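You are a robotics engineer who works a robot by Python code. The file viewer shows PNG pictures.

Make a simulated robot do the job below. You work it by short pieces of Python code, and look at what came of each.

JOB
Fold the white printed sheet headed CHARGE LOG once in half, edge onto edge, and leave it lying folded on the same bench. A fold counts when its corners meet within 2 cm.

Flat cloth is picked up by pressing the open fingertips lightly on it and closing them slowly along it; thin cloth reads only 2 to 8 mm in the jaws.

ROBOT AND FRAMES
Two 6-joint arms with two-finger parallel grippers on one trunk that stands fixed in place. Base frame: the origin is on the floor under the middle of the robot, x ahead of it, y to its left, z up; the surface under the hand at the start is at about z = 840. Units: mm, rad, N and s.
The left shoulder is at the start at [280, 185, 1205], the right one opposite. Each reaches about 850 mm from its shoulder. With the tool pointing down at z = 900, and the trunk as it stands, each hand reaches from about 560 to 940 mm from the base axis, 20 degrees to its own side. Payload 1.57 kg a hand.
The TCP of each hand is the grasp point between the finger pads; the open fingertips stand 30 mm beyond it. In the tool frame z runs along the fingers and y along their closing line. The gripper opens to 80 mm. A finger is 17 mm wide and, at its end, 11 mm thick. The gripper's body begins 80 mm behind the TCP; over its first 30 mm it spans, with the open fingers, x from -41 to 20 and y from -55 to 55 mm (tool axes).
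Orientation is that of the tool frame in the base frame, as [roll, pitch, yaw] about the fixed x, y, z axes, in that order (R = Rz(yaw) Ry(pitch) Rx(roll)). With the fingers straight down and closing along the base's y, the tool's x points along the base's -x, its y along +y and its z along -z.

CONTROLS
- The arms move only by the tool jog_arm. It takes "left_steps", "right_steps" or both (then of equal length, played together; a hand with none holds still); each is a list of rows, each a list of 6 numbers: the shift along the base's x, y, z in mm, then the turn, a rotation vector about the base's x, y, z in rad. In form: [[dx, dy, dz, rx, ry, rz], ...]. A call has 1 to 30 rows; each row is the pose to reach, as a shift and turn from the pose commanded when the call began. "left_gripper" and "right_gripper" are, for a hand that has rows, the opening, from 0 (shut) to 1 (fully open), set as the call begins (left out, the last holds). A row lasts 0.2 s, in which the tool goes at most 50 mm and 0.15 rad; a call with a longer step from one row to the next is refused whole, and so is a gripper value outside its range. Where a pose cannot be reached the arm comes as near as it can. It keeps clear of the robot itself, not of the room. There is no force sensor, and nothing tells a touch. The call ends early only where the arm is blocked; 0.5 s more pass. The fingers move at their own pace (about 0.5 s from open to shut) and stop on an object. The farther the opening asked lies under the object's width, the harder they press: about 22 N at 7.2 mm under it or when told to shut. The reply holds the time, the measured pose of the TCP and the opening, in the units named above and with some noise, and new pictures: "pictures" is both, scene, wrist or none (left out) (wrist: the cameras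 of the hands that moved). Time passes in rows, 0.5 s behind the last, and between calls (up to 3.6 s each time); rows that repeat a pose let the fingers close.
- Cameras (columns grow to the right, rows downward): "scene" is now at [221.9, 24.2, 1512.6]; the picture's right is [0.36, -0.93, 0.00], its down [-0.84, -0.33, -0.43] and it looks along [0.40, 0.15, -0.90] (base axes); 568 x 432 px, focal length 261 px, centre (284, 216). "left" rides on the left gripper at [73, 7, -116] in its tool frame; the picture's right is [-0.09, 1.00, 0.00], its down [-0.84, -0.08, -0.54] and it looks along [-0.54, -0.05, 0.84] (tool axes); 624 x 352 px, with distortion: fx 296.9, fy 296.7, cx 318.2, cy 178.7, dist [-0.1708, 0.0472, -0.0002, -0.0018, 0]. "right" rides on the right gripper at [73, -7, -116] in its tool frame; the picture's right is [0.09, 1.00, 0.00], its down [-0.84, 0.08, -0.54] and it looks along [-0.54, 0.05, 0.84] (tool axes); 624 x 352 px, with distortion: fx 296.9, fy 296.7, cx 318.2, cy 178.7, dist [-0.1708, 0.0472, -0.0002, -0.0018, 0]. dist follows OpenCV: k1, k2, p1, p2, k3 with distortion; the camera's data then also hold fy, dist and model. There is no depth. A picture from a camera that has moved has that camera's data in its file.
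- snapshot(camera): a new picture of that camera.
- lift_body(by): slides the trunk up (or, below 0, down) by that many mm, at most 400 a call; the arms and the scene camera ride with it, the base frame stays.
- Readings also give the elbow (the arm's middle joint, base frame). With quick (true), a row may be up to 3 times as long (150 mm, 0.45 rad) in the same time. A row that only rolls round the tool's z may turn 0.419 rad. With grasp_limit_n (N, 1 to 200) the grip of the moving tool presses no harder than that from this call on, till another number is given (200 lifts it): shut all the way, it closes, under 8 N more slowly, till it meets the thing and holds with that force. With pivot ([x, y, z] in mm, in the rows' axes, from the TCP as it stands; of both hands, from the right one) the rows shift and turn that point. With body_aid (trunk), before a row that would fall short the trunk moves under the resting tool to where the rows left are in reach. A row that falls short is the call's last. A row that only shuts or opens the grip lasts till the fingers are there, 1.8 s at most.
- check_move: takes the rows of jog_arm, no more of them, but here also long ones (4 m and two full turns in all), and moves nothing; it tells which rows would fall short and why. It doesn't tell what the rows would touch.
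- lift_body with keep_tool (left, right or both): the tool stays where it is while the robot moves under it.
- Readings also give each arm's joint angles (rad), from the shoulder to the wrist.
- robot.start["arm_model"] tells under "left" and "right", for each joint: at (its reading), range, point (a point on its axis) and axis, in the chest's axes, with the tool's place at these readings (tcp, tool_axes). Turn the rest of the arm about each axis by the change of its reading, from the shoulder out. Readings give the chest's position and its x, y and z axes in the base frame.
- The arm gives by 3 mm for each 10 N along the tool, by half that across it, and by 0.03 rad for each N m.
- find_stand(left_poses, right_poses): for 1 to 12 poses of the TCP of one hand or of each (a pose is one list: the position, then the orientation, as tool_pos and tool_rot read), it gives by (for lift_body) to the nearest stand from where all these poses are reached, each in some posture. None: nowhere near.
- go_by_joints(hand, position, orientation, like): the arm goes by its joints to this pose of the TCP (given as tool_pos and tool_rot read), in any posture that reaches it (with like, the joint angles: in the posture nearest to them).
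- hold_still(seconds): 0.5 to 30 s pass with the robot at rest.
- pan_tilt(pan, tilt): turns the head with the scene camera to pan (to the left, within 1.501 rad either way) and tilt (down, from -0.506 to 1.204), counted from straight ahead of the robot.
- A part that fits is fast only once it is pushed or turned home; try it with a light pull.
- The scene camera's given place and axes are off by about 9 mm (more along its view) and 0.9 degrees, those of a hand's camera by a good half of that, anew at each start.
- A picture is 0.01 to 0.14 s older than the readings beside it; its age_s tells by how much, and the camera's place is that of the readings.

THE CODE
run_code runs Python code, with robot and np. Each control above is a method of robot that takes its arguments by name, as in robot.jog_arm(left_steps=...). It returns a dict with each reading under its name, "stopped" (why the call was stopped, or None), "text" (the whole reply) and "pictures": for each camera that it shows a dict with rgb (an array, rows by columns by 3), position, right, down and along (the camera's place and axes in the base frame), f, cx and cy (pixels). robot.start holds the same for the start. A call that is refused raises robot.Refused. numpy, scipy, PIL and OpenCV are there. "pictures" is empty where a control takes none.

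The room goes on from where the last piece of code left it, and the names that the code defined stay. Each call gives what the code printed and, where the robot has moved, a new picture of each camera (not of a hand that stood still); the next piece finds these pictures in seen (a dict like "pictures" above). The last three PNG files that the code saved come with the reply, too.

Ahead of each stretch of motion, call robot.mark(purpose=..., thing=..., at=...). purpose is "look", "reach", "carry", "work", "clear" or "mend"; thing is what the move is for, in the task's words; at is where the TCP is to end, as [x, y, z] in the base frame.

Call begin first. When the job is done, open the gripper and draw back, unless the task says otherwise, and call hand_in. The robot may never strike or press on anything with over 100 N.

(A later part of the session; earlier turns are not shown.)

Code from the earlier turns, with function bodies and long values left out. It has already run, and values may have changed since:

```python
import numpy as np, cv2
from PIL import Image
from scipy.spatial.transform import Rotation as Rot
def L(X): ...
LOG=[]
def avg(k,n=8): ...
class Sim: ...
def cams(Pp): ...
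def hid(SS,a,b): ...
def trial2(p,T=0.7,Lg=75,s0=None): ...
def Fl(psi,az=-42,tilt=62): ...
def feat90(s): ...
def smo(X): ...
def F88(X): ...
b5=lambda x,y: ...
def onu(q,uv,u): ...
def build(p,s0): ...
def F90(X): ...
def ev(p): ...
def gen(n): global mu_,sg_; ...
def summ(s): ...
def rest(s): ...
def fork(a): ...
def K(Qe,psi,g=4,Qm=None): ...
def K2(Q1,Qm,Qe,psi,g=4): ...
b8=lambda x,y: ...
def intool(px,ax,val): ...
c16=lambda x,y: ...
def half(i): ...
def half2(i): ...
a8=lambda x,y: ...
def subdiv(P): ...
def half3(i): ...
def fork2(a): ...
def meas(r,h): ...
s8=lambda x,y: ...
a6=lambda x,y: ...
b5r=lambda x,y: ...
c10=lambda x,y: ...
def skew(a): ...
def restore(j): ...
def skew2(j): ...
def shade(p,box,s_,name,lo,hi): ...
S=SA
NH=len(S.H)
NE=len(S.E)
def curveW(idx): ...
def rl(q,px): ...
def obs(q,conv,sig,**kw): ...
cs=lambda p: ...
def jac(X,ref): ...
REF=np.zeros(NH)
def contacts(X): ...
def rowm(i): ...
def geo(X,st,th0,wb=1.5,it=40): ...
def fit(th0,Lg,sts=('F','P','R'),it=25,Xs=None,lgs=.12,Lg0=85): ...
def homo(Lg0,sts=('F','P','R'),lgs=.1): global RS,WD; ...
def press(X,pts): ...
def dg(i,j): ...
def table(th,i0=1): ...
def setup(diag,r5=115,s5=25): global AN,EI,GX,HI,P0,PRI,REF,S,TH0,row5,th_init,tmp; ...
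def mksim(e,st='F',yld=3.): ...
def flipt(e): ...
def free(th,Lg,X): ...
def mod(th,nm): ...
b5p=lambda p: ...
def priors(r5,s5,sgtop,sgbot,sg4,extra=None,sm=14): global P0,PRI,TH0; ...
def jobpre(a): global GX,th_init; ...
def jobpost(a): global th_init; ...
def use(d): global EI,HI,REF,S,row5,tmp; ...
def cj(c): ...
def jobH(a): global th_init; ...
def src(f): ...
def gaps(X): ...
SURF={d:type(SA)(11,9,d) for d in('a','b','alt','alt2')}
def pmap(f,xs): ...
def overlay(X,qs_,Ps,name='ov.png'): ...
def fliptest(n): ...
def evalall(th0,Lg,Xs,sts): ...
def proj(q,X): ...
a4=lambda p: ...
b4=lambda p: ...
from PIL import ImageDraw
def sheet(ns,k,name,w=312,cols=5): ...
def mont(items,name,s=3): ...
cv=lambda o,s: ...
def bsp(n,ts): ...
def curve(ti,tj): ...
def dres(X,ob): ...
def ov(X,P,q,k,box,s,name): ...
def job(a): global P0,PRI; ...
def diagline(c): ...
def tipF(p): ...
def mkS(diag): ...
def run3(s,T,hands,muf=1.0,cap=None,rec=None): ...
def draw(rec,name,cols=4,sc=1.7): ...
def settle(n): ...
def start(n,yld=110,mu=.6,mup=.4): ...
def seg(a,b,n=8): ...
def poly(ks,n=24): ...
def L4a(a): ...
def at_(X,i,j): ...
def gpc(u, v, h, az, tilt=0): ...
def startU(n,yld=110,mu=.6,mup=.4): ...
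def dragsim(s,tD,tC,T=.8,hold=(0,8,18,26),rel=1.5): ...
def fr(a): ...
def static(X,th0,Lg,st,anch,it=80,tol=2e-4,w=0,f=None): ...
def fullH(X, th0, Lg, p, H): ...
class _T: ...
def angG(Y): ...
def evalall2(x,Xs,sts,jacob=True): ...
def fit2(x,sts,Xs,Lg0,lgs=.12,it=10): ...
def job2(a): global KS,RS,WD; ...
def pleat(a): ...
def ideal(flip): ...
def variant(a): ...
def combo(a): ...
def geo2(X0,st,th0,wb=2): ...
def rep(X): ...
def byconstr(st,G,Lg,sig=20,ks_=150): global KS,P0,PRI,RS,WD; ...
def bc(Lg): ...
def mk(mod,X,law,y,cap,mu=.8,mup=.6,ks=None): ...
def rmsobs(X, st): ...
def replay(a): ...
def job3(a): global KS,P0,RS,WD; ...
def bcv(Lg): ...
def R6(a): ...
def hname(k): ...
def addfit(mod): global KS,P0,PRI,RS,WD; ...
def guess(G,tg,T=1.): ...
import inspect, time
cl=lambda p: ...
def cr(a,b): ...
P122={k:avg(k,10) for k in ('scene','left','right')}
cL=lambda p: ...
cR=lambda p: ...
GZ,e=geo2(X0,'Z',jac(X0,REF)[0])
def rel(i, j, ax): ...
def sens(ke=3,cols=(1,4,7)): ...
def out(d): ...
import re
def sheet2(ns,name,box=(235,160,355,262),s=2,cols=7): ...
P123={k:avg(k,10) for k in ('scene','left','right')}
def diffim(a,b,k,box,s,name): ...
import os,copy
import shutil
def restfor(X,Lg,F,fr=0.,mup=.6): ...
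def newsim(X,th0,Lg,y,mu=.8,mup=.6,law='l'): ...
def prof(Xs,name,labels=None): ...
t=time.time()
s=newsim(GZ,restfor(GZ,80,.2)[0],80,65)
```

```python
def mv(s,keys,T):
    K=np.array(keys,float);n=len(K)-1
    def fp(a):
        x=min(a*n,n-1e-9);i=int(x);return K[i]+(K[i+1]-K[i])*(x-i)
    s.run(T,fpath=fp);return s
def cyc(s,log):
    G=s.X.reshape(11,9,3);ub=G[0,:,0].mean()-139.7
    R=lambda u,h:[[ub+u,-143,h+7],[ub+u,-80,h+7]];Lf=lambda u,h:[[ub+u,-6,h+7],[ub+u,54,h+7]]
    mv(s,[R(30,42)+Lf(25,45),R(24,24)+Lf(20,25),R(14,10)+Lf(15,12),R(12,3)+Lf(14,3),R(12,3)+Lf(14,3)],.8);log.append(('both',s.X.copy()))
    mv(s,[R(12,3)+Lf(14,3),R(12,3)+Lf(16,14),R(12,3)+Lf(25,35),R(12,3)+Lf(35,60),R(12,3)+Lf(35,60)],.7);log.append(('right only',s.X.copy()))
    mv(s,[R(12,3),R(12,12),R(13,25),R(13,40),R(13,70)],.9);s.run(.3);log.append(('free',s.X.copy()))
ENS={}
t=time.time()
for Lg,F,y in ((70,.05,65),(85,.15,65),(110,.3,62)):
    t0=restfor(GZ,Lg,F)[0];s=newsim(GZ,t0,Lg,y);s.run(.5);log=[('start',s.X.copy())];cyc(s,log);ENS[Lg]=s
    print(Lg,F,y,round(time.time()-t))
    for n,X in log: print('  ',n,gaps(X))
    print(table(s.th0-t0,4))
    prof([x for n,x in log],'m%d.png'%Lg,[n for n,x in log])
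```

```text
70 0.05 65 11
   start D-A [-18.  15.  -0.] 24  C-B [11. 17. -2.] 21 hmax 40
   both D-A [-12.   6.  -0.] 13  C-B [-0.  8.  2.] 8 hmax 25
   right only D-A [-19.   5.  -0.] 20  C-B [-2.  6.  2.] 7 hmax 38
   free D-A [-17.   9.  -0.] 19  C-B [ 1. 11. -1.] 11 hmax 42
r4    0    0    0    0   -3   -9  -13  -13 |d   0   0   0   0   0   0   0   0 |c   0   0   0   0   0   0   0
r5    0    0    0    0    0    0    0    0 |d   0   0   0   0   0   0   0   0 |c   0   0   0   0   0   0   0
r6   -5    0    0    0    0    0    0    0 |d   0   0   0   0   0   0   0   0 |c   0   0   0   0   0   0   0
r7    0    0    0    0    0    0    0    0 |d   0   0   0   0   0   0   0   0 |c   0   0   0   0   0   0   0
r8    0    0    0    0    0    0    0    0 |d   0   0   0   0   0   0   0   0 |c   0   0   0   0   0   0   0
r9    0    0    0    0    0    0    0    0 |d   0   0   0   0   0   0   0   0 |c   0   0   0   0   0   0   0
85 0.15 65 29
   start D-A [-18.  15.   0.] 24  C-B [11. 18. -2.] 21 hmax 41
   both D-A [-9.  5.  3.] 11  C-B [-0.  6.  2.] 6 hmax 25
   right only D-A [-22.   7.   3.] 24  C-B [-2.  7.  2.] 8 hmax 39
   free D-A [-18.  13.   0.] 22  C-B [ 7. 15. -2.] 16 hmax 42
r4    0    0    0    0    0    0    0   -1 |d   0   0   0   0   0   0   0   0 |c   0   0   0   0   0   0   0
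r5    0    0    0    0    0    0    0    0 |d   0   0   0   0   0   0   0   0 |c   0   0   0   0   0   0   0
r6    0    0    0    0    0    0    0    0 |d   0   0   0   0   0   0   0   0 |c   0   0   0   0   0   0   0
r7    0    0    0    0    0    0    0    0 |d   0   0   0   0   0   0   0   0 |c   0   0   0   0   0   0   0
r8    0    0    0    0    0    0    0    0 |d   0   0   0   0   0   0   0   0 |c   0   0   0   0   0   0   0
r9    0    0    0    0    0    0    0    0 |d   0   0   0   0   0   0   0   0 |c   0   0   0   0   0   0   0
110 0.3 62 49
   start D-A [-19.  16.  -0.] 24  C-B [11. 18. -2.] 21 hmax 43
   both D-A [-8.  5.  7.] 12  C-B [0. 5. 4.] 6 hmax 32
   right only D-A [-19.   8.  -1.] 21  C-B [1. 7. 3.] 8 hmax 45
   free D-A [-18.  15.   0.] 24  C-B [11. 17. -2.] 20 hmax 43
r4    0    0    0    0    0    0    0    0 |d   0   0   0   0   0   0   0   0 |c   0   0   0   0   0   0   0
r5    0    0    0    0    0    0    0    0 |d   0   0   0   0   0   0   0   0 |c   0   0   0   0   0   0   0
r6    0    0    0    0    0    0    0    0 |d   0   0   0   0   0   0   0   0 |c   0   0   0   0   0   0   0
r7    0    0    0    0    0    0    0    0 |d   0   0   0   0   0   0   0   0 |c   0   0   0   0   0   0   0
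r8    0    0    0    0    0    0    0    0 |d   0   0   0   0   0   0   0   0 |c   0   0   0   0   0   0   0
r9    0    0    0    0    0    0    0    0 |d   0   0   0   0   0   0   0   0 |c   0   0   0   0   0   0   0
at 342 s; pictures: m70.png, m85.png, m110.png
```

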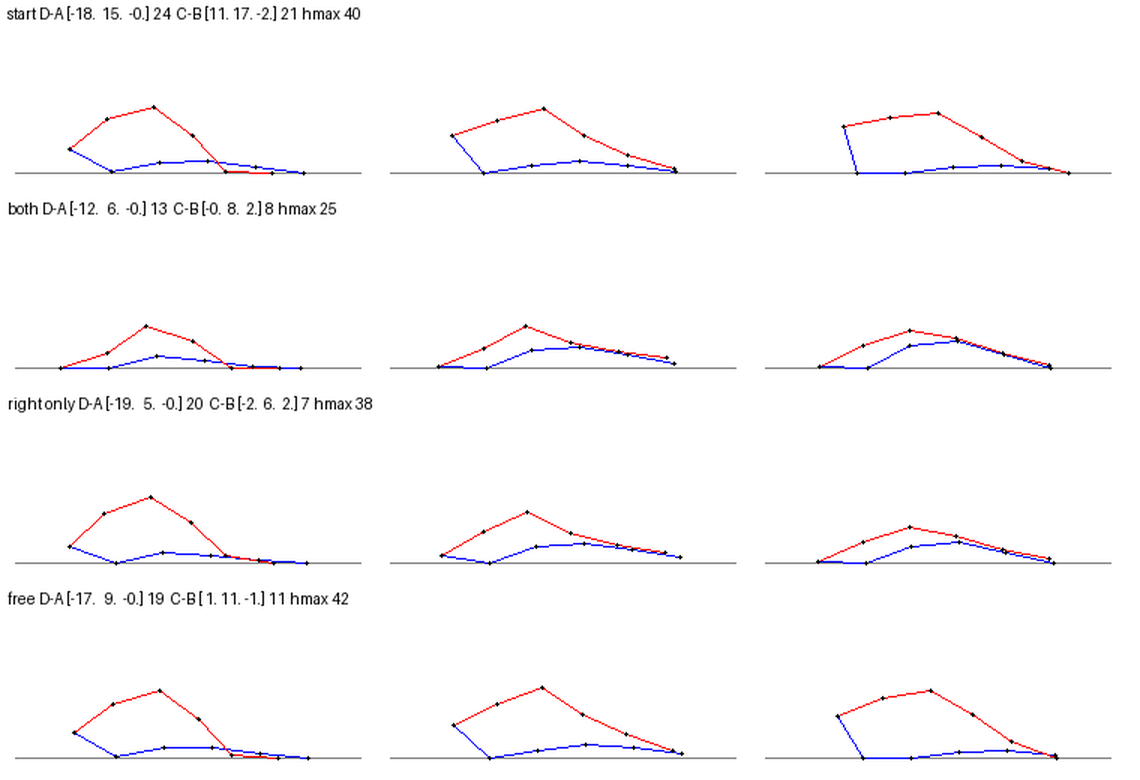

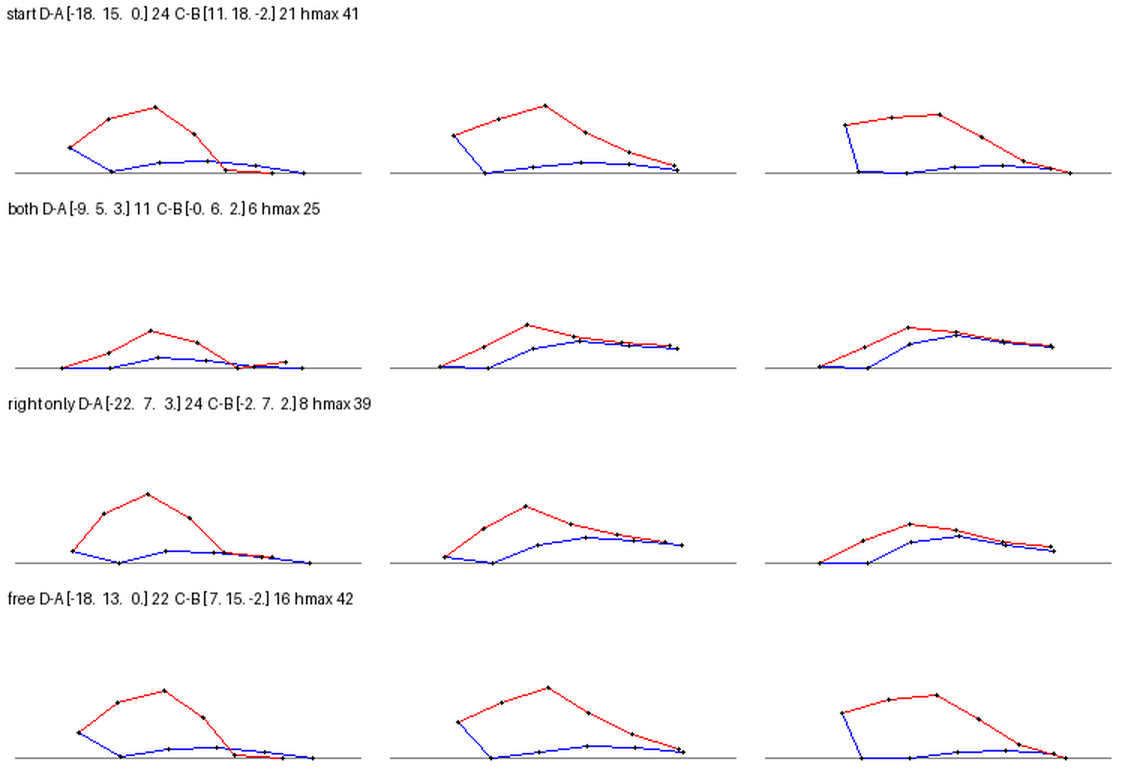

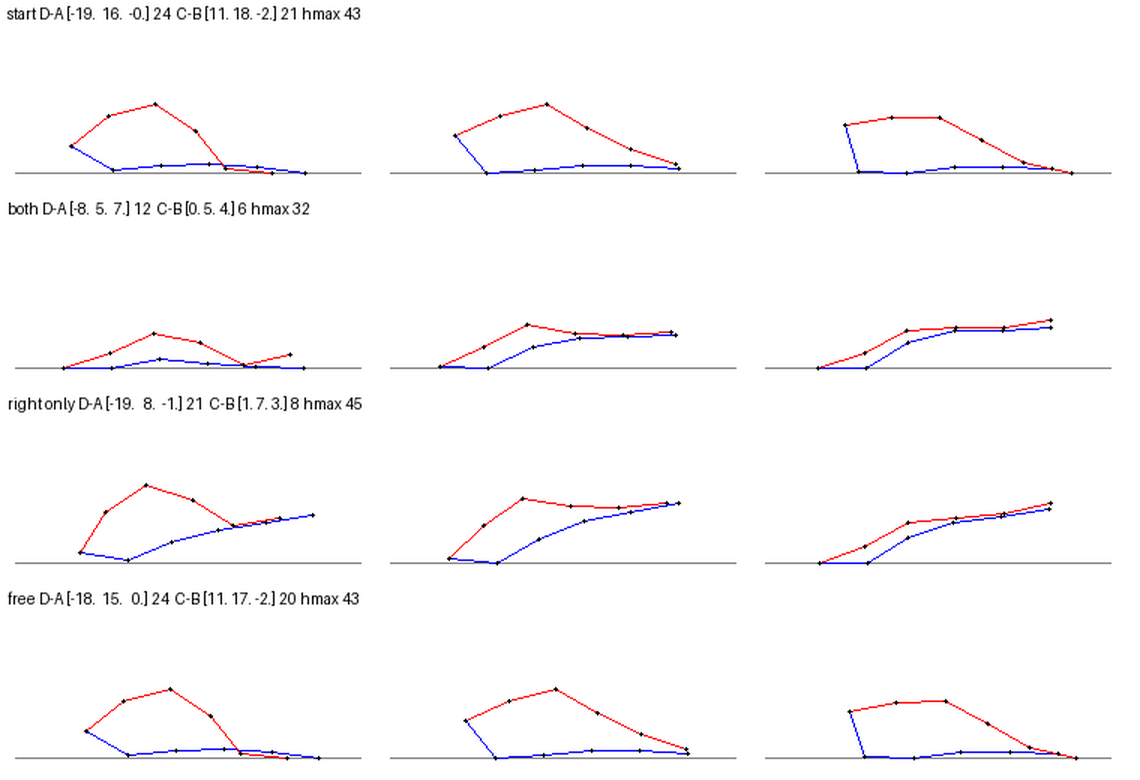

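```python
BASE={}
for Lg,F,y in ((70,.05,72),(85,.15,65),(110,.3,62)):
    t0=restfor(GZ,Lg,F)[0];s=newsim(GZ,t0,Lg,y);s.run(.5);BASE[Lg]=s;print(Lg,gaps(s.X))
def clone(s):
    c=copy.copy(s);c.X=s.X.copy();c.V=s.V.copy();c.th0=s.th0.copy();c.prev=s.prev.copy();return c
def chg(s,b):
    d=np.degrees(s.th0-b.th0);return '\n'.join(l for l in table(s.th0-b.th0,2).split('\n') if re.search(r' -?[1-9]',l[2:]))
def actA(b,row,du,cols=(.4,2.6),hz=2.5):
    s=clone(b);p=np.array([at_(s.X,row,j) for j in cols]);p[:,0]=p[:,0].mean();top=p[:,2].max()+9
    k=lambda a,h:[[x[0]+du*a,x[1],h] for x in p]
    mv(s,[k(0,top),k(.5,(top+hz+7)/2),k(1,hz+7),k(1,hz+7)],.6);X1=s.X.copy()
    mv(s,[k(1,hz+7),k(.5,(top+hz+7)/2),k(0,top+15)],.6);s.run(.3);return s,X1
t=time.time();Xs=[];lb=[]
for Lg in (70,85):
  for row,du in ((7,0),(7,12),(7.3,0)):
    s,X1=actA(BASE[Lg],row,du);print(Lg,row,du,'|',gaps(X1),'|',gaps(s.X),round(time.time()-t));print(chg(s,BASE[Lg]))
    if Lg==85: Xs+=[X1,s.X];lb+=['press %s %s'%(row,du),'free']
prof(Xs,'m.png',lb)
```

```text
70 D-A [-18.  15.  -0.] 24  C-B [11. 17. -2.] 21 hmax 40
85 D-A [-18.  15.   0.] 24  C-B [11. 18. -2.] 21 hmax 41
110 D-A [-19.  16.  -0.] 24  C-B [11. 18. -2.] 21 hmax 43
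70 7 0 | D-A [-5. 14.  3.] 15  C-B [15. 16. -3.] 22 hmax 34 | D-A [-8. 14. -0.] 16  C-B [14. 15. -2.] 21 hmax 33 5
r7  -43  -38  -14    0    0    0    0    0 |d   0   0   0   0   0   0   0   0 |c   0   0   0   0   0   0   0
70 7 12 | D-A [ 2. 13.  4.] 14  C-B [23. 16. -2.] 28 hmax 33 | D-A [-7. 15.  0.] 16  C-B [15. 16. -3.] 22 hmax 33 12
r7  -38  -40  -18    0    0    0    0    0 |d   0   0   0   0   0   0   0   0 |c   0   0   0   0   0   0   0
70 7.3 0 | D-A [-10.  16.   3.] 19  C-B [15. 18. -3.] 24 hmax 32 | D-A [-11.  15.   0.] 19  C-B [14. 18. -2.] 23 hmax 34 20
r7  -33  -41  -11    0    0    0    0    0 |d   0   0   0   0   0   0   0   0 |c   0   0   0   0   0   0   0
85 7 0 | D-A [-5. 15.  6.] 17  C-B [17. 16. -2.] 23 hmax 31 | D-A [-9. 15.  0.] 18  C-B [15. 17. -2.] 23 hmax 34 27
r7  -39  -35  -12    0    0    0    0    0 |d   0   0   0   0   0   0   0   0 |c   0   0   0   0   0   0   0
85 7 12 | D-A [ 6. 14.  6.] 16  C-B [28. 16. -1.] 32 hmax 35 | D-A [-5. 14.  0.] 15  C-B [18. 16. -2.] 24 hmax 33 34
r7  -38  -39  -20    0    0    0    0    0 |d   0   0   0   0   0   0   0   0 |c   0   0   0   0   0   0   0
85 7.3 0 | D-A [-8. 16.  7.] 19  C-B [16. 17. -2.] 24 hmax 30 | D-A [-12.  15.   0.] 20  C-B [14. 18. -2.] 23 hmax 36 40
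r7  -22  -34  -11    0    0    0    0    0 |d   0   0   0   0   0   0   0   0 |c   0   0   0   0   0   0   0
at 342 s; pictures: m.png
```

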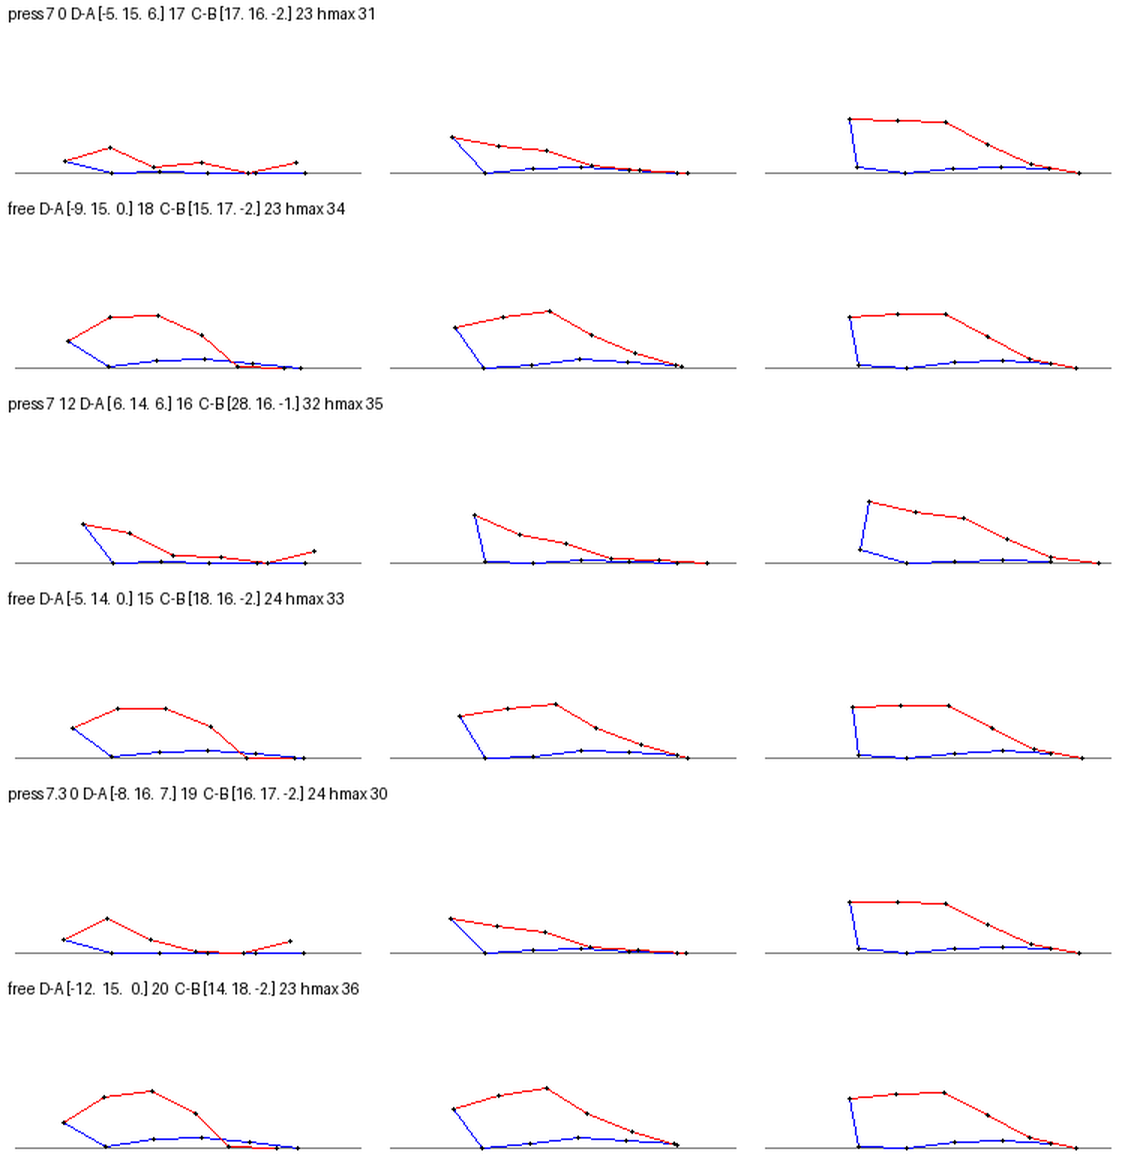

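```python
def actC(b,row,du,cols=(5.4,7.6),hz=2.5,dv=0):
    s=clone(b);p=np.array([at_(s.X,row,j) for j in cols]);p[:,0]=p[:,0].mean();top=p[:,2].max()+10
    k=lambda a,h:[[x[0]+du*a,x[1]+dv*a,h] for x in p]
    mv(s,[k(0,top),k(.6,(top+hz+7)/2),k(1,hz+7),k(1,hz+7)],.6);X1=s.X.copy()
    mv(s,[k(1,hz+7),k(.8,(top+hz+7)/2),k(.6,top+15)],.6);s.run(.3);return s,X1
AFT={Lg:actA(BASE[Lg],7,4)[0] for Lg in (70,85)}
for Lg in AFT: print(Lg,gaps(AFT[Lg].X))
t=time.time();Xs=[];lb=[]
for Lg in (70,85):
  for row,du in ((5.5,-15),(6,-14),(6.4,-14),(6.4,-30),(6.6,-45)):
    s,X1=actC(AFT[Lg],row,du);print(Lg,row,du,'|',gaps(X1),'|',gaps(s.X),round(time.time()-t));print(chg(s,AFT[Lg]))
    if Lg==85: Xs+=[X1];lb+=['press %s %s'%(row,du)]
prof(Xs,'m.png',lb)
```

```text
70 D-A [-6. 14. -0.] 16  C-B [17. 16. -2.] 24 hmax 31
85 D-A [-8. 15. -0.] 17  C-B [16. 17. -2.] 23 hmax 34
70 5.5 -15 | D-A [-10.   4.  -0.] 10  C-B [-1.  5.  1.] 5 hmax 29 | D-A [-8.  8. -0.] 11  C-B [ 2.  9. -2.] 9 hmax 40 5
r4    0    0    0    0    0   -1  -10  -13 |d   0   0   0   0   0   0   0   0 |c   0   0   0   0   0   0   0
70 6 -14 | D-A [-5.  8. -0.] 9  C-B [ 5.  8. -0.] 9 hmax 28 | D-A [-5.  8.  0.] 10  C-B [ 8. 10. -3.] 13 hmax 36 10
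r6    0    0    0    0    0    0  -12  -19 |d   0   0   0   0   0   0   0   0 |c   0   0   0   0   0   0   0
70 6.4 -14 | D-A [-7. 13.  0.] 15  C-B [13. 15. -0.] 20 hmax 29 | D-A [-8. 13.  0.] 15  C-B [14. 15. -3.] 20 hmax 33 14
r6    0    0    0    0    0    0   -3  -11 |d   0   0   0   0   0   0   0   0 |c   0   0   0   0   0   0   0
70 6.4 -30 | D-A [-12.   8.  -0.] 14  C-B [ 2.  9. -0.] 9 hmax 29 | D-A [-10.  10.   0.] 14  C-B [ 6. 11. -2.] 13 hmax 37 19

70 6.6 -45 | D-A [-12.   6.  -0.] 14  C-B [ 1.  8. -0.] 8 hmax 30 | D-A [-7.  9. -0.] 12  C-B [ 8. 10. -2.] 13 hmax 35 23
r4    0    0    0    0   -1   -7   -7   -3 |d   0   0   0   0   0   0   0   0 |c   0   0   0   0   0   0   0
85 5.5 -15 | D-A [-12.   5.   3.] 13  C-B [-1.  6.  2.] 6 hmax 31 | D-A [-9. 11. -0.] 14  C-B [ 8. 12. -3.] 14 hmax 36 29
r4    0    0    0    0    0    0   -5   -8 |d   0   0   0   0   0   0   0   0 |c   0   0   0   0   0   0   0
85 6 -14 | D-A [-3.  5.  1.] 6  C-B [4. 6. 0.] 7 hmax 28 | D-A [-7. 10. -0.] 12  C-B [10. 11. -3.] 15 hmax 35 34
r6    0    0    0    0    0    0  -11  -20 |d   0   0   0   0   0   0   0   0 |c   0   0   0   0   0   0   0
85 6.4 -14 | D-A [-9. 13. -0.] 16  C-B [12. 14.  0.] 19 hmax 29 | D-A [-10.  13.   0.] 17  C-B [12. 15. -2.] 20 hmax 36 40
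r6    0    0    0    0    0    0   -3  -10 |d   0   0   0   0   0   0   0   0 |c   0   0   0   0   0   0   0
85 6.4 -30 | D-A [-10.   7.   0.] 12  C-B [ 3.  8. -0.] 8 hmax 30 | D-A [-8. 10. -0.] 13  C-B [ 8. 11. -3.] 14 hmax 36 46

85 6.6 -45 | D-A [-12.   9.   0.] 15  C-B [3. 9. 0.] 9 hmax 31 | D-A [-7. 11. -0.] 13  C-B [11. 12. -3.] 16 hmax 35 54
at 342 s; pictures: m.png
```

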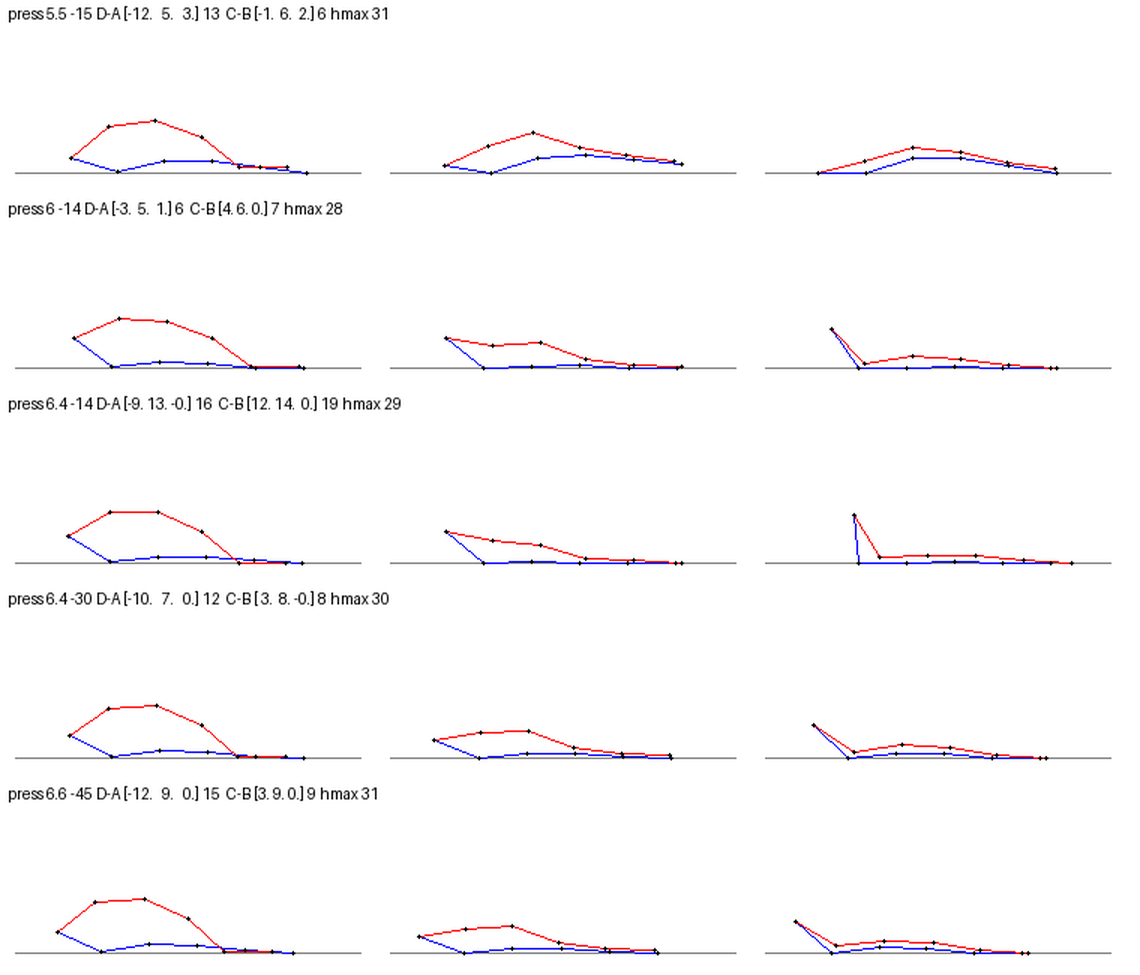

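```python
thZ=jac(GZ,REF)[0]
def pressR(s,hold=False):
    G=s.X.reshape(11,9,3);p=np.array([at_(s.X,5.45,j) for j in (5.4,7.6)]);ub=np.array([at_(s.X,0,j)[0] for j in (5.4,7.6)])-139.7+12
    top=p[:,2].max()+12;k=lambda a,h:[[p[i,0]+(ub[i]-p[i,0])*a,p[i,1]-2*a,h] for i in (0,1)]
    mv(s,[k(0,top),k(.55,(top+10)/2),k(1,10),k(1,10)],.5);s.Xp=s.X.copy()
    if hold: s.hold=np.array(k(1,10));return s
    mv(s,[k(1,10),k(1,20),k(.95,32),k(.9,48),k(.9,62)],.8);s.run(.25);return s
CAL={};t=time.time()
def calib(Lg,F,y,mup,n=5,t0=None):
    if t0 is None: t0=restfor(GZ,Lg,F,fr=.7,mup=mup)[0]
    for it in range(n):
        s=newsim(GZ,t0,Lg,y,mup=mup);s.run(.2);pressR(s);d=thZ-jac(s.X,REF)[0]
        print(Lg,it,gaps(s.Xp),'|',gaps(s.X),round(np.degrees(np.abs(d).mean()),1),round(np.degrees(np.abs(s.th0-t0).max())),round(time.time()-t))
        if it<n-1: t0=s.th0+d*.9
    return s
CAL[75]=calib(75,.1,72,.5);print(table(CAL[75].th0,2))
CAL[95]=calib(95,.2,66,.5);print(table(CAL[95].th0,2))
```

```text
75 0 D-A [-16.   5.  -0.] 17  C-B [-1.  6.  2.] 6 hmax 37 | D-A [-15.  11.  -0.] 19  C-B [ 4. 13. -2.] 13 hmax 41 3.2 8 8
75 1 D-A [-19.   6.  -0.] 20  C-B [-0.  6.  2.] 6 hmax 39 | D-A [-20.  15.   0.] 25  C-B [ 9. 15. -1.] 18 hmax 44 1.2 7 17
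75 2 D-A [-20.   6.   0.] 21  C-B [-0.  6.  2.] 7 hmax 39 | D-A [-20.  16.  -0.] 26  C-B [10. 17. -1.] 20 hmax 44 0.8 3 25
75 3 D-A [-21.   7.   0.] 22  C-B [-0.  7.  2.] 7 hmax 40 | D-A [-21.  17.   0.] 27  C-B [11. 18. -1.] 21 hmax 44 0.7 2 32
75 4 D-A [-21.   8.  -0.] 22  C-B [-0.  7.  2.] 7 hmax 40 | D-A [-21.  17.  -0.] 27  C-B [11. 18. -1.] 22 hmax 45 0.6 1 39
r2   13    8   10   13   16   16   17   18 |d  -5   4   6   5   2   5   7  13 |c  -8  -7  -2   1   0   1  -6
r3   24   23   26   32   41   46   48   43 |d   2  11  14  14  12  10   6   5 |c  -6 -11  -9  -7  -5  -2  -1
r4   56   65   70   74   80   79   75   82 |d  24  21  20  21  19  18  16  15 |c -15 -15 -14 -14 -13 -14 -11
r5  136  129  124  122  115  114  112  112 |d  11  13  17   8  18  13  16  21 |c  -5  -7 -12  -6 -13 -10 -11
r6   55   50   39   35   30   23   21   19 |d   5   2   2   9   2  13  17  21 |c   0   3  -7   1  -5  -7  -9
r7   80   87   63   57   62   58   50   37 |d  12 -33   0  10   7   5   2   7 |c -12  25   0  -5   0   2   5
r8   30   15   12    9    4   -1   -6   -7 |d -53  -7   6  -1  -2  -4   5  30 |c   2  30   3   1   5   7   6
r9   -6   -5    1   -1    2    2   -2  -13 |d  -4  15  -4   3  -5  -1  14  -5 |c   0  24   5  -2   6  11  18
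95 0 D-A [-18.   7.   3.] 20  C-B [-0.  6.  2.] 6 hmax 39 | D-A [-19.  15.  -0.] 24  C-B [ 9. 16. -2.] 18 hmax 43 2.0 0 50
95 1 D-A [-20.   7.   2.] 21  C-B [0. 6. 3.] 7 hmax 39 | D-A [-21.  16.  -0.] 27  C-B [11. 18. -1.] 21 hmax 44 0.8 0 61
95 2 D-A [-20.   7.   1.] 21  C-B [0. 6. 3.] 7 hmax 39 | D-A [-21.  17.   0.] 26  C-B [12. 18. -1.] 22 hmax 44 0.6 0 72
95 3 D-A [-20.   7.   1.] 22  C-B [0. 6. 4.] 7 hmax 38 | D-A [-21.  17.   0.] 27  C-B [12. 18. -1.] 22 hmax 46 0.3 1 82
95 4 D-A [-21.   7.   0.] 22  C-B [-0.  6.  4.] 8 hmax 38 | D-A [-21.  16.  -0.] 27  C-B [12. 18. -1.] 22 hmax 47 0.2 1 95
r2   11    5    6    8   11   10   11   11 |d  -6   3   5   4   0   3   5  10 |c  -7  -6  -2   2   1   2  -5
r3   19   17   18   23   30   34   36   31 |d  -1   8  11   9  10   8   3   2 |c  -4  -8  -7  -5  -3   0   0
r4   49   56   59   62   66   69   73   80 |d  18  15  14  15  13  12  11  10 |c -11 -11 -10 -10  -9  -9  -7
r5  125  120  116  114  109  110  110  111 |d   7   9  13   4  14  10  12  17 |c  -3  -4  -8  -3 -12  -8  -9
r6   43   39   30   27   23   17   16   15 |d   3   0   0   8   1  11  15  17 |c   1   5  -6   1  -5  -7  -8
r7   67   76   55   50   57   54   46   34 |d  13 -31   2  10   6   3  -1   3 |c -12  24   0  -6   0   2   5
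r8   24   10    6    4   -1   -5   -9  -10 |d -50  -5   8  -1  -3  -6   2  26 |c   2  29   1   0   4   6   6
r9  -11   -8   -1   -3    0   -1   -4  -15 |d   0  17  -4   2  -7  -3  10  -9 |c  -2  22   4  -4   5  10  18
at 342 s; pictures: none, as the robot has not moved
```

```python
def runp(s,T,pi,p0,p1,keys=None):
    pi=np.array(pi);pins=lambda a:(pi,p0+(p1-p0)*a)
    fp=None
    if keys is not None:
        K=np.array(keys,float);n=len(K)-1
        def fp(a):
            x=min(a*n,n-1e-9);i=int(x);return K[i]+(K[i+1]-K[i])*(x-i)
    s.run(T,fpath=fp,pins=pins);return s
def shifted(b,du,cols,row,tw=0,hz=3,log=None):
    s=clone(b);pi=[9*2+7,9*3+7,9*9+2,9*9+5];p0=s.X[pi].copy();p1=p0.copy();p1[:2,2]=0
    for k,j in ((2,2),(3,5)):
        p1[k]=s.X[9+j]+[du+tw*(4-j)*27,-tw*100,0];p1[k,2]=2
    runp(s,.6,pi,p0,p1)
    if log is not None: log.append(s.X.copy())
    p=np.array([at_(s.X,row+.5,j) for j in cols]);ub=np.array([at_(s.X,0,j)[0] for j in cols])-27.94*row+13
    top=p[:,2].max()+14;k=lambda a,h:[[p[i,0]+(ub[i]-p[i,0])*a,p[i,1],h] for i in range(len(cols))]
    runp(s,.6,pi,p1,p1,[k(0,top),k(.55,(top+10)/2),k(1,hz+7),k(1,hz+7)])
    if log is not None: log.append(s.X.copy())
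    mv(s,[k(1,hz+7),k(1,20),k(.9,35),k(.8,55),k(.8,75)],.8);s.run(.3)
    if log is not None: log.append(s.X.copy())
    return s
t=time.time();RES={}
b=CAL[75];log=[]
s=actA(b,7,4)[0];print('A',gaps(s.X));print(chg(s,b));pressR(s);print('A+press',gaps(s.X));RES['A']=s
s=shifted(b,-50,(5.6,7.6),6,log=log);print('iv',gaps(s.X));print(chg(s,b));RES['iv']=s
s=actA(s,7,4)[0];print('iv+A',gaps(s.X));RES['ivA']=s
s=shifted(b,50,(.4,2.4),4,log=log);print('i',gaps(s.X));print(chg(s,b));RES['i']=clone(s)
pressR(s);print('i+press',gaps(s.X),time.time()-t)
prof(log,'m.png')
```

```text
A D-A [-11.  18.  -0.] 21  C-B [18. 19. -1.] 26 hmax 37
r7  -43  -33  -14    0    0    0    0    0 |d   0   0   0   0   0   0   0   0 |c   0   0   0   0   0   0   0
A+press D-A [-13.  16.   0.] 20  C-B [14. 16. -1.] 21 hmax 39
iv D-A [-29.  10.   0.] 30  C-B [-10.  11.   3.] 15 hmax 49
r3    0    0    0    0    0    0    0   -8 |d   0   0   0   0   0   0   0   0 |c   0   0   0   0   0   0   0
r4    0    0    0   -2   -8   -9   -7   -7 |d   0   0   0   0   0   0   0   0 |c   0   0   0   0   0   0   0
r5    0    0    0    0   -5  -18  -40  -36 |d   0   0   0   0   0 -22   0   0 |c   0   0   0   0   0   0   0
r6    0    0    0    7   43   84   60   57 |d   0   0   0   0   0   0   0   0 |c   0   0   0   0   0   0   0
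iv+A D-A [-19.  10.  -0.] 21  C-B [-5. 11.  3.] 12 hmax 51
i D-A [-3. 22.  0.] 22  C-B [35. 13. -3.] 37 hmax 50
r4   33   16   22    0    0    0    0    0 |d   0   0   0   0   0   0   0   0 |c   0   0   0   0   0   0   0
r5  -77  -68  -42  -16    0    0    0    0 |d   0   0   0   0   0   0   0   0 |c   0   0   0   0   0   0   0
i+press D-A [-31.  29.   0.] 42  C-B [19. 20.  0.] 28 hmax 58 39.25667595863342
at 342 s; pictures: m.png
```

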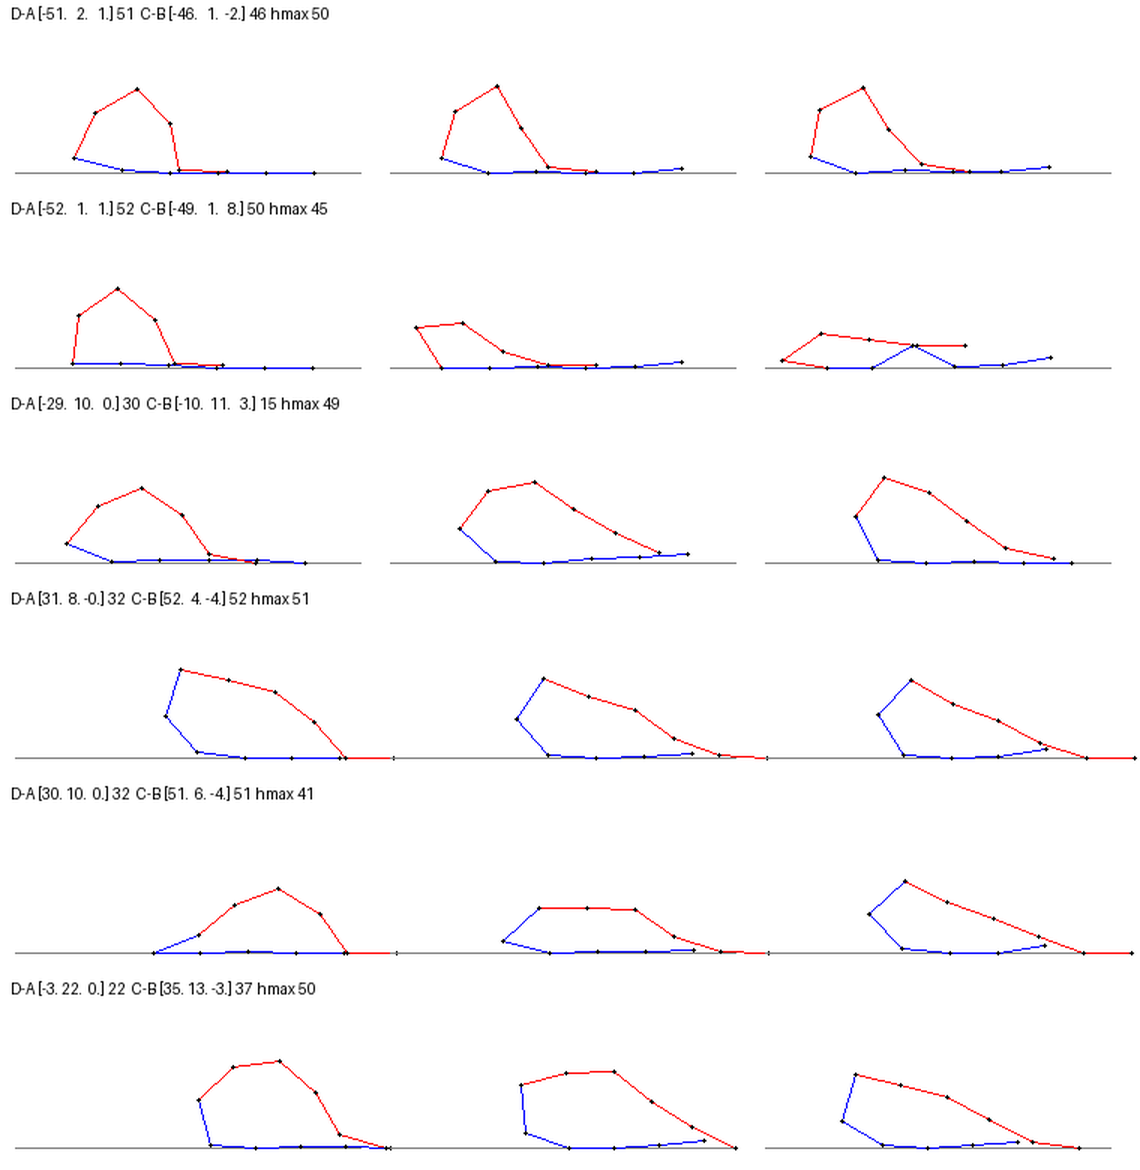

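```python
def grid(ns,k,box,s,name,cols=3):
    w,h=int((box[2]-box[0])*s),int((box[3]-box[1])*s);R=(len(ns)+cols-1)//cols
    I=Image.new('RGB',(w*cols,h*R));d=ImageDraw.Draw(I)
    for i,n in enumerate(ns):
        if k in globals()[n]:
            I.paste(Image.fromarray(globals()[n][k]['rgb'].astype(np.uint8)).crop(box).resize((w,h),Image.LANCZOS),((i%cols)*w,(i//cols)*h))
        d.text(((i%cols)*w+3,(i//cols)*h+3),n,fill=(255,0,0))
    I.save(name)
grid(['P83','P84','P85','P86','P87','P88','P99','P100','P101','P102','P103','P104','P105','P107','P108','P119','P120','P121'],'right',(200,90,624,330),1.25,'right.png')
grid(['P84','P85','P86','P100','P101','P102','P103','P104','P107'],'left',(0,0,624,352),.85,'left.png')
n0=len(LOG)
for i,r in enumerate(LOG[-75:]):
    o=[]
    for h in ('left','right'):
        R=Rot.from_euler('xyz',r[h+'_tool_rot']).as_matrix();tip=L(np.array(r[h+'_tool_pos'])+R[:,2]*30);o.append('%s t%2.0f o%2.0f'%(np.round(tip,1),np.degrees(np.arccos(-R[2,2])),r[h+'_opening']))
    print(round(r['time'],1),*o)
```

```text
67.0 [-74.6 -21.4  12.1] t40 o70 [ 89.7 -99.2  91.1] t41 o80
68.8 [-60.9 -22.1   9.5] t40 o70 [ 89.6 -99.2  91. ] t41 o80
70.1 [-54.6 -26.4  11.2] t40 o70 [ 89.6 -99.1  91. ] t41 o80
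72.0 [-53.9 -23.7  66.7] t40 o70 [ 89.6 -99.1  91. ] t41 o80
87.0 [ 3.8  0.4 52.1] t40 o70 [ -27.1 -161.5   20.8] t60 o18
89.6 [ 4.2 -5.3 18.3] t40 o70 [ -31.2 -121.     7.4] t61 o17
91.8 [  5.2 -30.3   8.9] t40 o70 [ -31.3 -121.1    7.4] t61 o17
93.4 [  3.1 -29.3   5.3] t40 o70 [ -30.4 -163.    24. ] t58 o17
97.5 [  3.  -29.2   5.3] t40 o70 [-80.  -28.8  50.6] t 9 o80
100.6 [  2.4 -29.4   5.3] t41 o70 [-100.3  -33.9    2.2] t 9 o80
101.7 [  2.4 -29.3   5.4] t41 o70 [-100.1  -33.9    1.8] t 9 o80
118.0 [  2.6 -29.3   5.3] t41 o70 [-101.5  -34.8   16.2] t 9 o80
119.8 [  2.6 -29.2   5.3] t41 o70 [-96.4 -33.8  58.3] t 9 o80
124.8 [  2.5 -29.2   5.3] t40 o70 [-111.2   68.2    6.4] t22 o 0
127.3 [ 5.5 31.1  6.7] t40 o70 [-111.1   68.3    6.2] t22 o 0
129.9 [12.4 24.2  6. ] t40 o70 [-111.1   68.1    6.2] t22 o 0
158.4 [12.5 24.3  6. ] t40 o70 [-81.2 -98.2  70.2] t27 o 0
159.8 [11.8 24.5 17.5] t40 o70 [-80.9 -98.2  70.1] t27 o 0
161.2 [11.  24.  29.9] t40 o70 [-81.  -98.2  70. ] t27 o 0
163.3 [-2.1 28.3 64.8] t40 o70 [-81.  -98.2  69.9] t27 o 0
167.5 [-7.6 28.7  9.7] t40 o70 [-80.9 -98.3  69.9] t27 o 0
170.0 [ 5.8 23.8  8.4] t40 o70 [-81.  -98.2  69.9] t27 o 0
173.2 [ 9.7 24.7 15.6] t40 o70 [-80.9 -98.3  70. ] t27 o 0
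174.5 [16.2 22.6 27.7] t40 o70 [-81.  -98.2  69.9] t27 o 0
177.3 [24.9 17.5 15.2] t40 o70 [-80.9 -98.3  69.9] t27 o 0
179.9 [18.3 20.1 57.2] t40 o70 [-80.9 -98.3  69.9] t27 o 0
185.2 [-2.  22.3 52. ] t40 o70 [ -36.3 -160.8   21.1] t60 o18
188.7 [ 1.6 21.7  9.2] t40 o70 [ -35.8 -121.3    7.7] t61 o18
191.0 [17.8 21.4  7.5] t40 o70 [ -35.8 -121.3    7.7] t61 o18
194.1 [  0.2 -34.1  43.8] t40 o70 [ -35.8 -121.3    7.7] t61 o18
198.3 [ 10.6 -38.8  11. ] t40 o70 [ -35.8 -121.3    7.7] t61 o18
200.4 [ 19.7 -41.9   9.4] t40 o70 [ -35.8 -121.3    7.7] t61 o18
202.3 [ 20.  -42.    9.3] t40 o70 [ -36.1 -161.7   26.5] t60 o18
206.3 [ 20.  -42.    9.1] t40 o70 [-68.5 -90.2  60.7] t 9 o52
209.7 [ 26.9 -18.9  60.5] t42 o70 [-90.6 -90.    2.1] t 9 o52
213.8 [-90.7  41.6   8. ] t50 o44 [-90.8 -90.1   2.1] t 9 o52
215.4 [-90.9  42.2  10.5] t50 o44 [-90.7 -90.2   2. ] t 9 o52
217.1 [-83.9  48.7  43. ] t50 o44 [-90.7 -90.1   2. ] t 9 o52
220.1 [14.1 59.9 49.9] t22 o80 [-90.7 -90.1   2. ] t 9 o52
224.9 [44.7 33.1 36.5] t62 o20 [-90.7 -90.1   2. ] t 9 o52
226.2 [31.1 57.1 35.7] t62 o20 [-90.8 -90.1   2. ] t 9 o52
228.1 [18.5 54.9 21.5] t62 o20 [-90.7 -90.1   2. ] t 9 o52
232.0 [ 9.  50.6 36.6] t62 o 5 [-89.3 -89.2   1.7] t 9 o52
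233.1 [ 8.8 51.5 34.8] t62 o 6 [-89.2 -89.3   1.7] t 9 o52
235.7 [ 1.3 45.1 36.6] t62 o 2 [-91.6 -88.7   1.4] t 9 o52
238.6 [11.4 51.7 31.5] t62 o16 [-91.3 -88.8   1.4] t 9 o52
241.2 [71.4 24.4 56.4] t62 o24 [-91.3 -88.8   1.4] t 9 o52
244.1 [43.  49.6 28.9] t30 o24 [-91.4 -88.8   1.4] t 9 o52
246.1 [33.  51.8  4.9] t30 o24 [-91.5 -88.7   1.4] t 9 o52
248.3 [32.9 52.   4.9] t30 o24 [-96.4 -91.5  53. ] t 9 o52
251.4 [33.  52.1  4.9] t30 o24 [-81.5 -87.7   1.7] t 9 o52
254.4 [34.  30.3 79.6] t22 o24 [-81.6 -87.6   1.6] t 9 o52
256.4 [-80.3  48.   50.3] t40 o40 [-81.6 -87.6   1.6] t 9 o52
259.5 [-88.   47.1   6.9] t40 o40 [-81.6 -87.6   1.6] t 9 o52
263.4 [-25.3  45.9  94.6] t30 o40 [ -94.6 -105.5   74.6] t 9 o52
266.4 [40.  52.5  5.1] t30 o24 [-75.2 -85.4  44.8] t 9 o52
267.9 [48.1 51.5  5.3] t30 o24 [-75.1 -85.5  44.7] t 9 o52
269.2 [48.2 51.4  5.3] t30 o24 [-75.1 -85.5  44.7] t 9 o52
271.7 [38.  44.1 83.8] t30 o60 [ -90.2 -101.4   80.6] t 9 o52
274.2 [76.1 44.6 61.4] t50 o60 [ 24.9 -74.6  57.7] t 0 o78
276.7 [75.7 44.5 61.4] t50 o60 [ 23.  -72.9   1.6] t 1 o78
277.6 [75.7 44.5 61.5] t50 o60 [ 25.  -74.2   1.1] t 1 o57
279.8 [75.9 44.4 61.4] t50 o60 [ 26.4 -73.8  71.6] t 0 o57
285.8 [31.4 -6.5 47.3] t40 o70 [   4.4 -175.2   26.5] t60 o18
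290.6 [ 38.5 -36.1   9.8] t40 o70 [  10.5 -137.     8.3] t60 o18
291.8 [ 36.7 -36.4   7.4] t40 o70 [  10.3 -137.     8.4] t60 o18
293.4 [ 36.7 -36.7   7.1] t40 o70 [  -0.3 -181.6   39.2] t51 o18
297.4 [ 36.7 -36.6   7.1] t40 o70 [ -48.5 -111.4   40.8] t 9 o52
302.9 [ 35.8 -36.4   6.5] t40 o71 [ -46.8 -114.2    7.7] t 6 o52
305.0 [ 36.  -36.3   6.5] t40 o70 [ -54.1 -111.9    4. ] t 7 o52
305.9 [ 34.8 -36.1  23.8] t41 o70 [ -53.8 -111.9    4. ] t 7 o52
308.6 [-28.3  24.1  61.6] t50 o50 [ -53.9 -111.9    4. ] t 7 o52
312.2 [-51.4  24.   11.2] t50 o50 [ -53.9 -111.9    4.1] t 7 o52
318.6 [-29.1  24.7  60.8] t50 o50 [ -53.9 -111.9    4. ] t 7 o52
322.2 [-29.3  24.7  60.8] t50 o50 [ -51.  -124.1   77.5] t 9 o52
at 342 s; pictures: right.png, left.png
```

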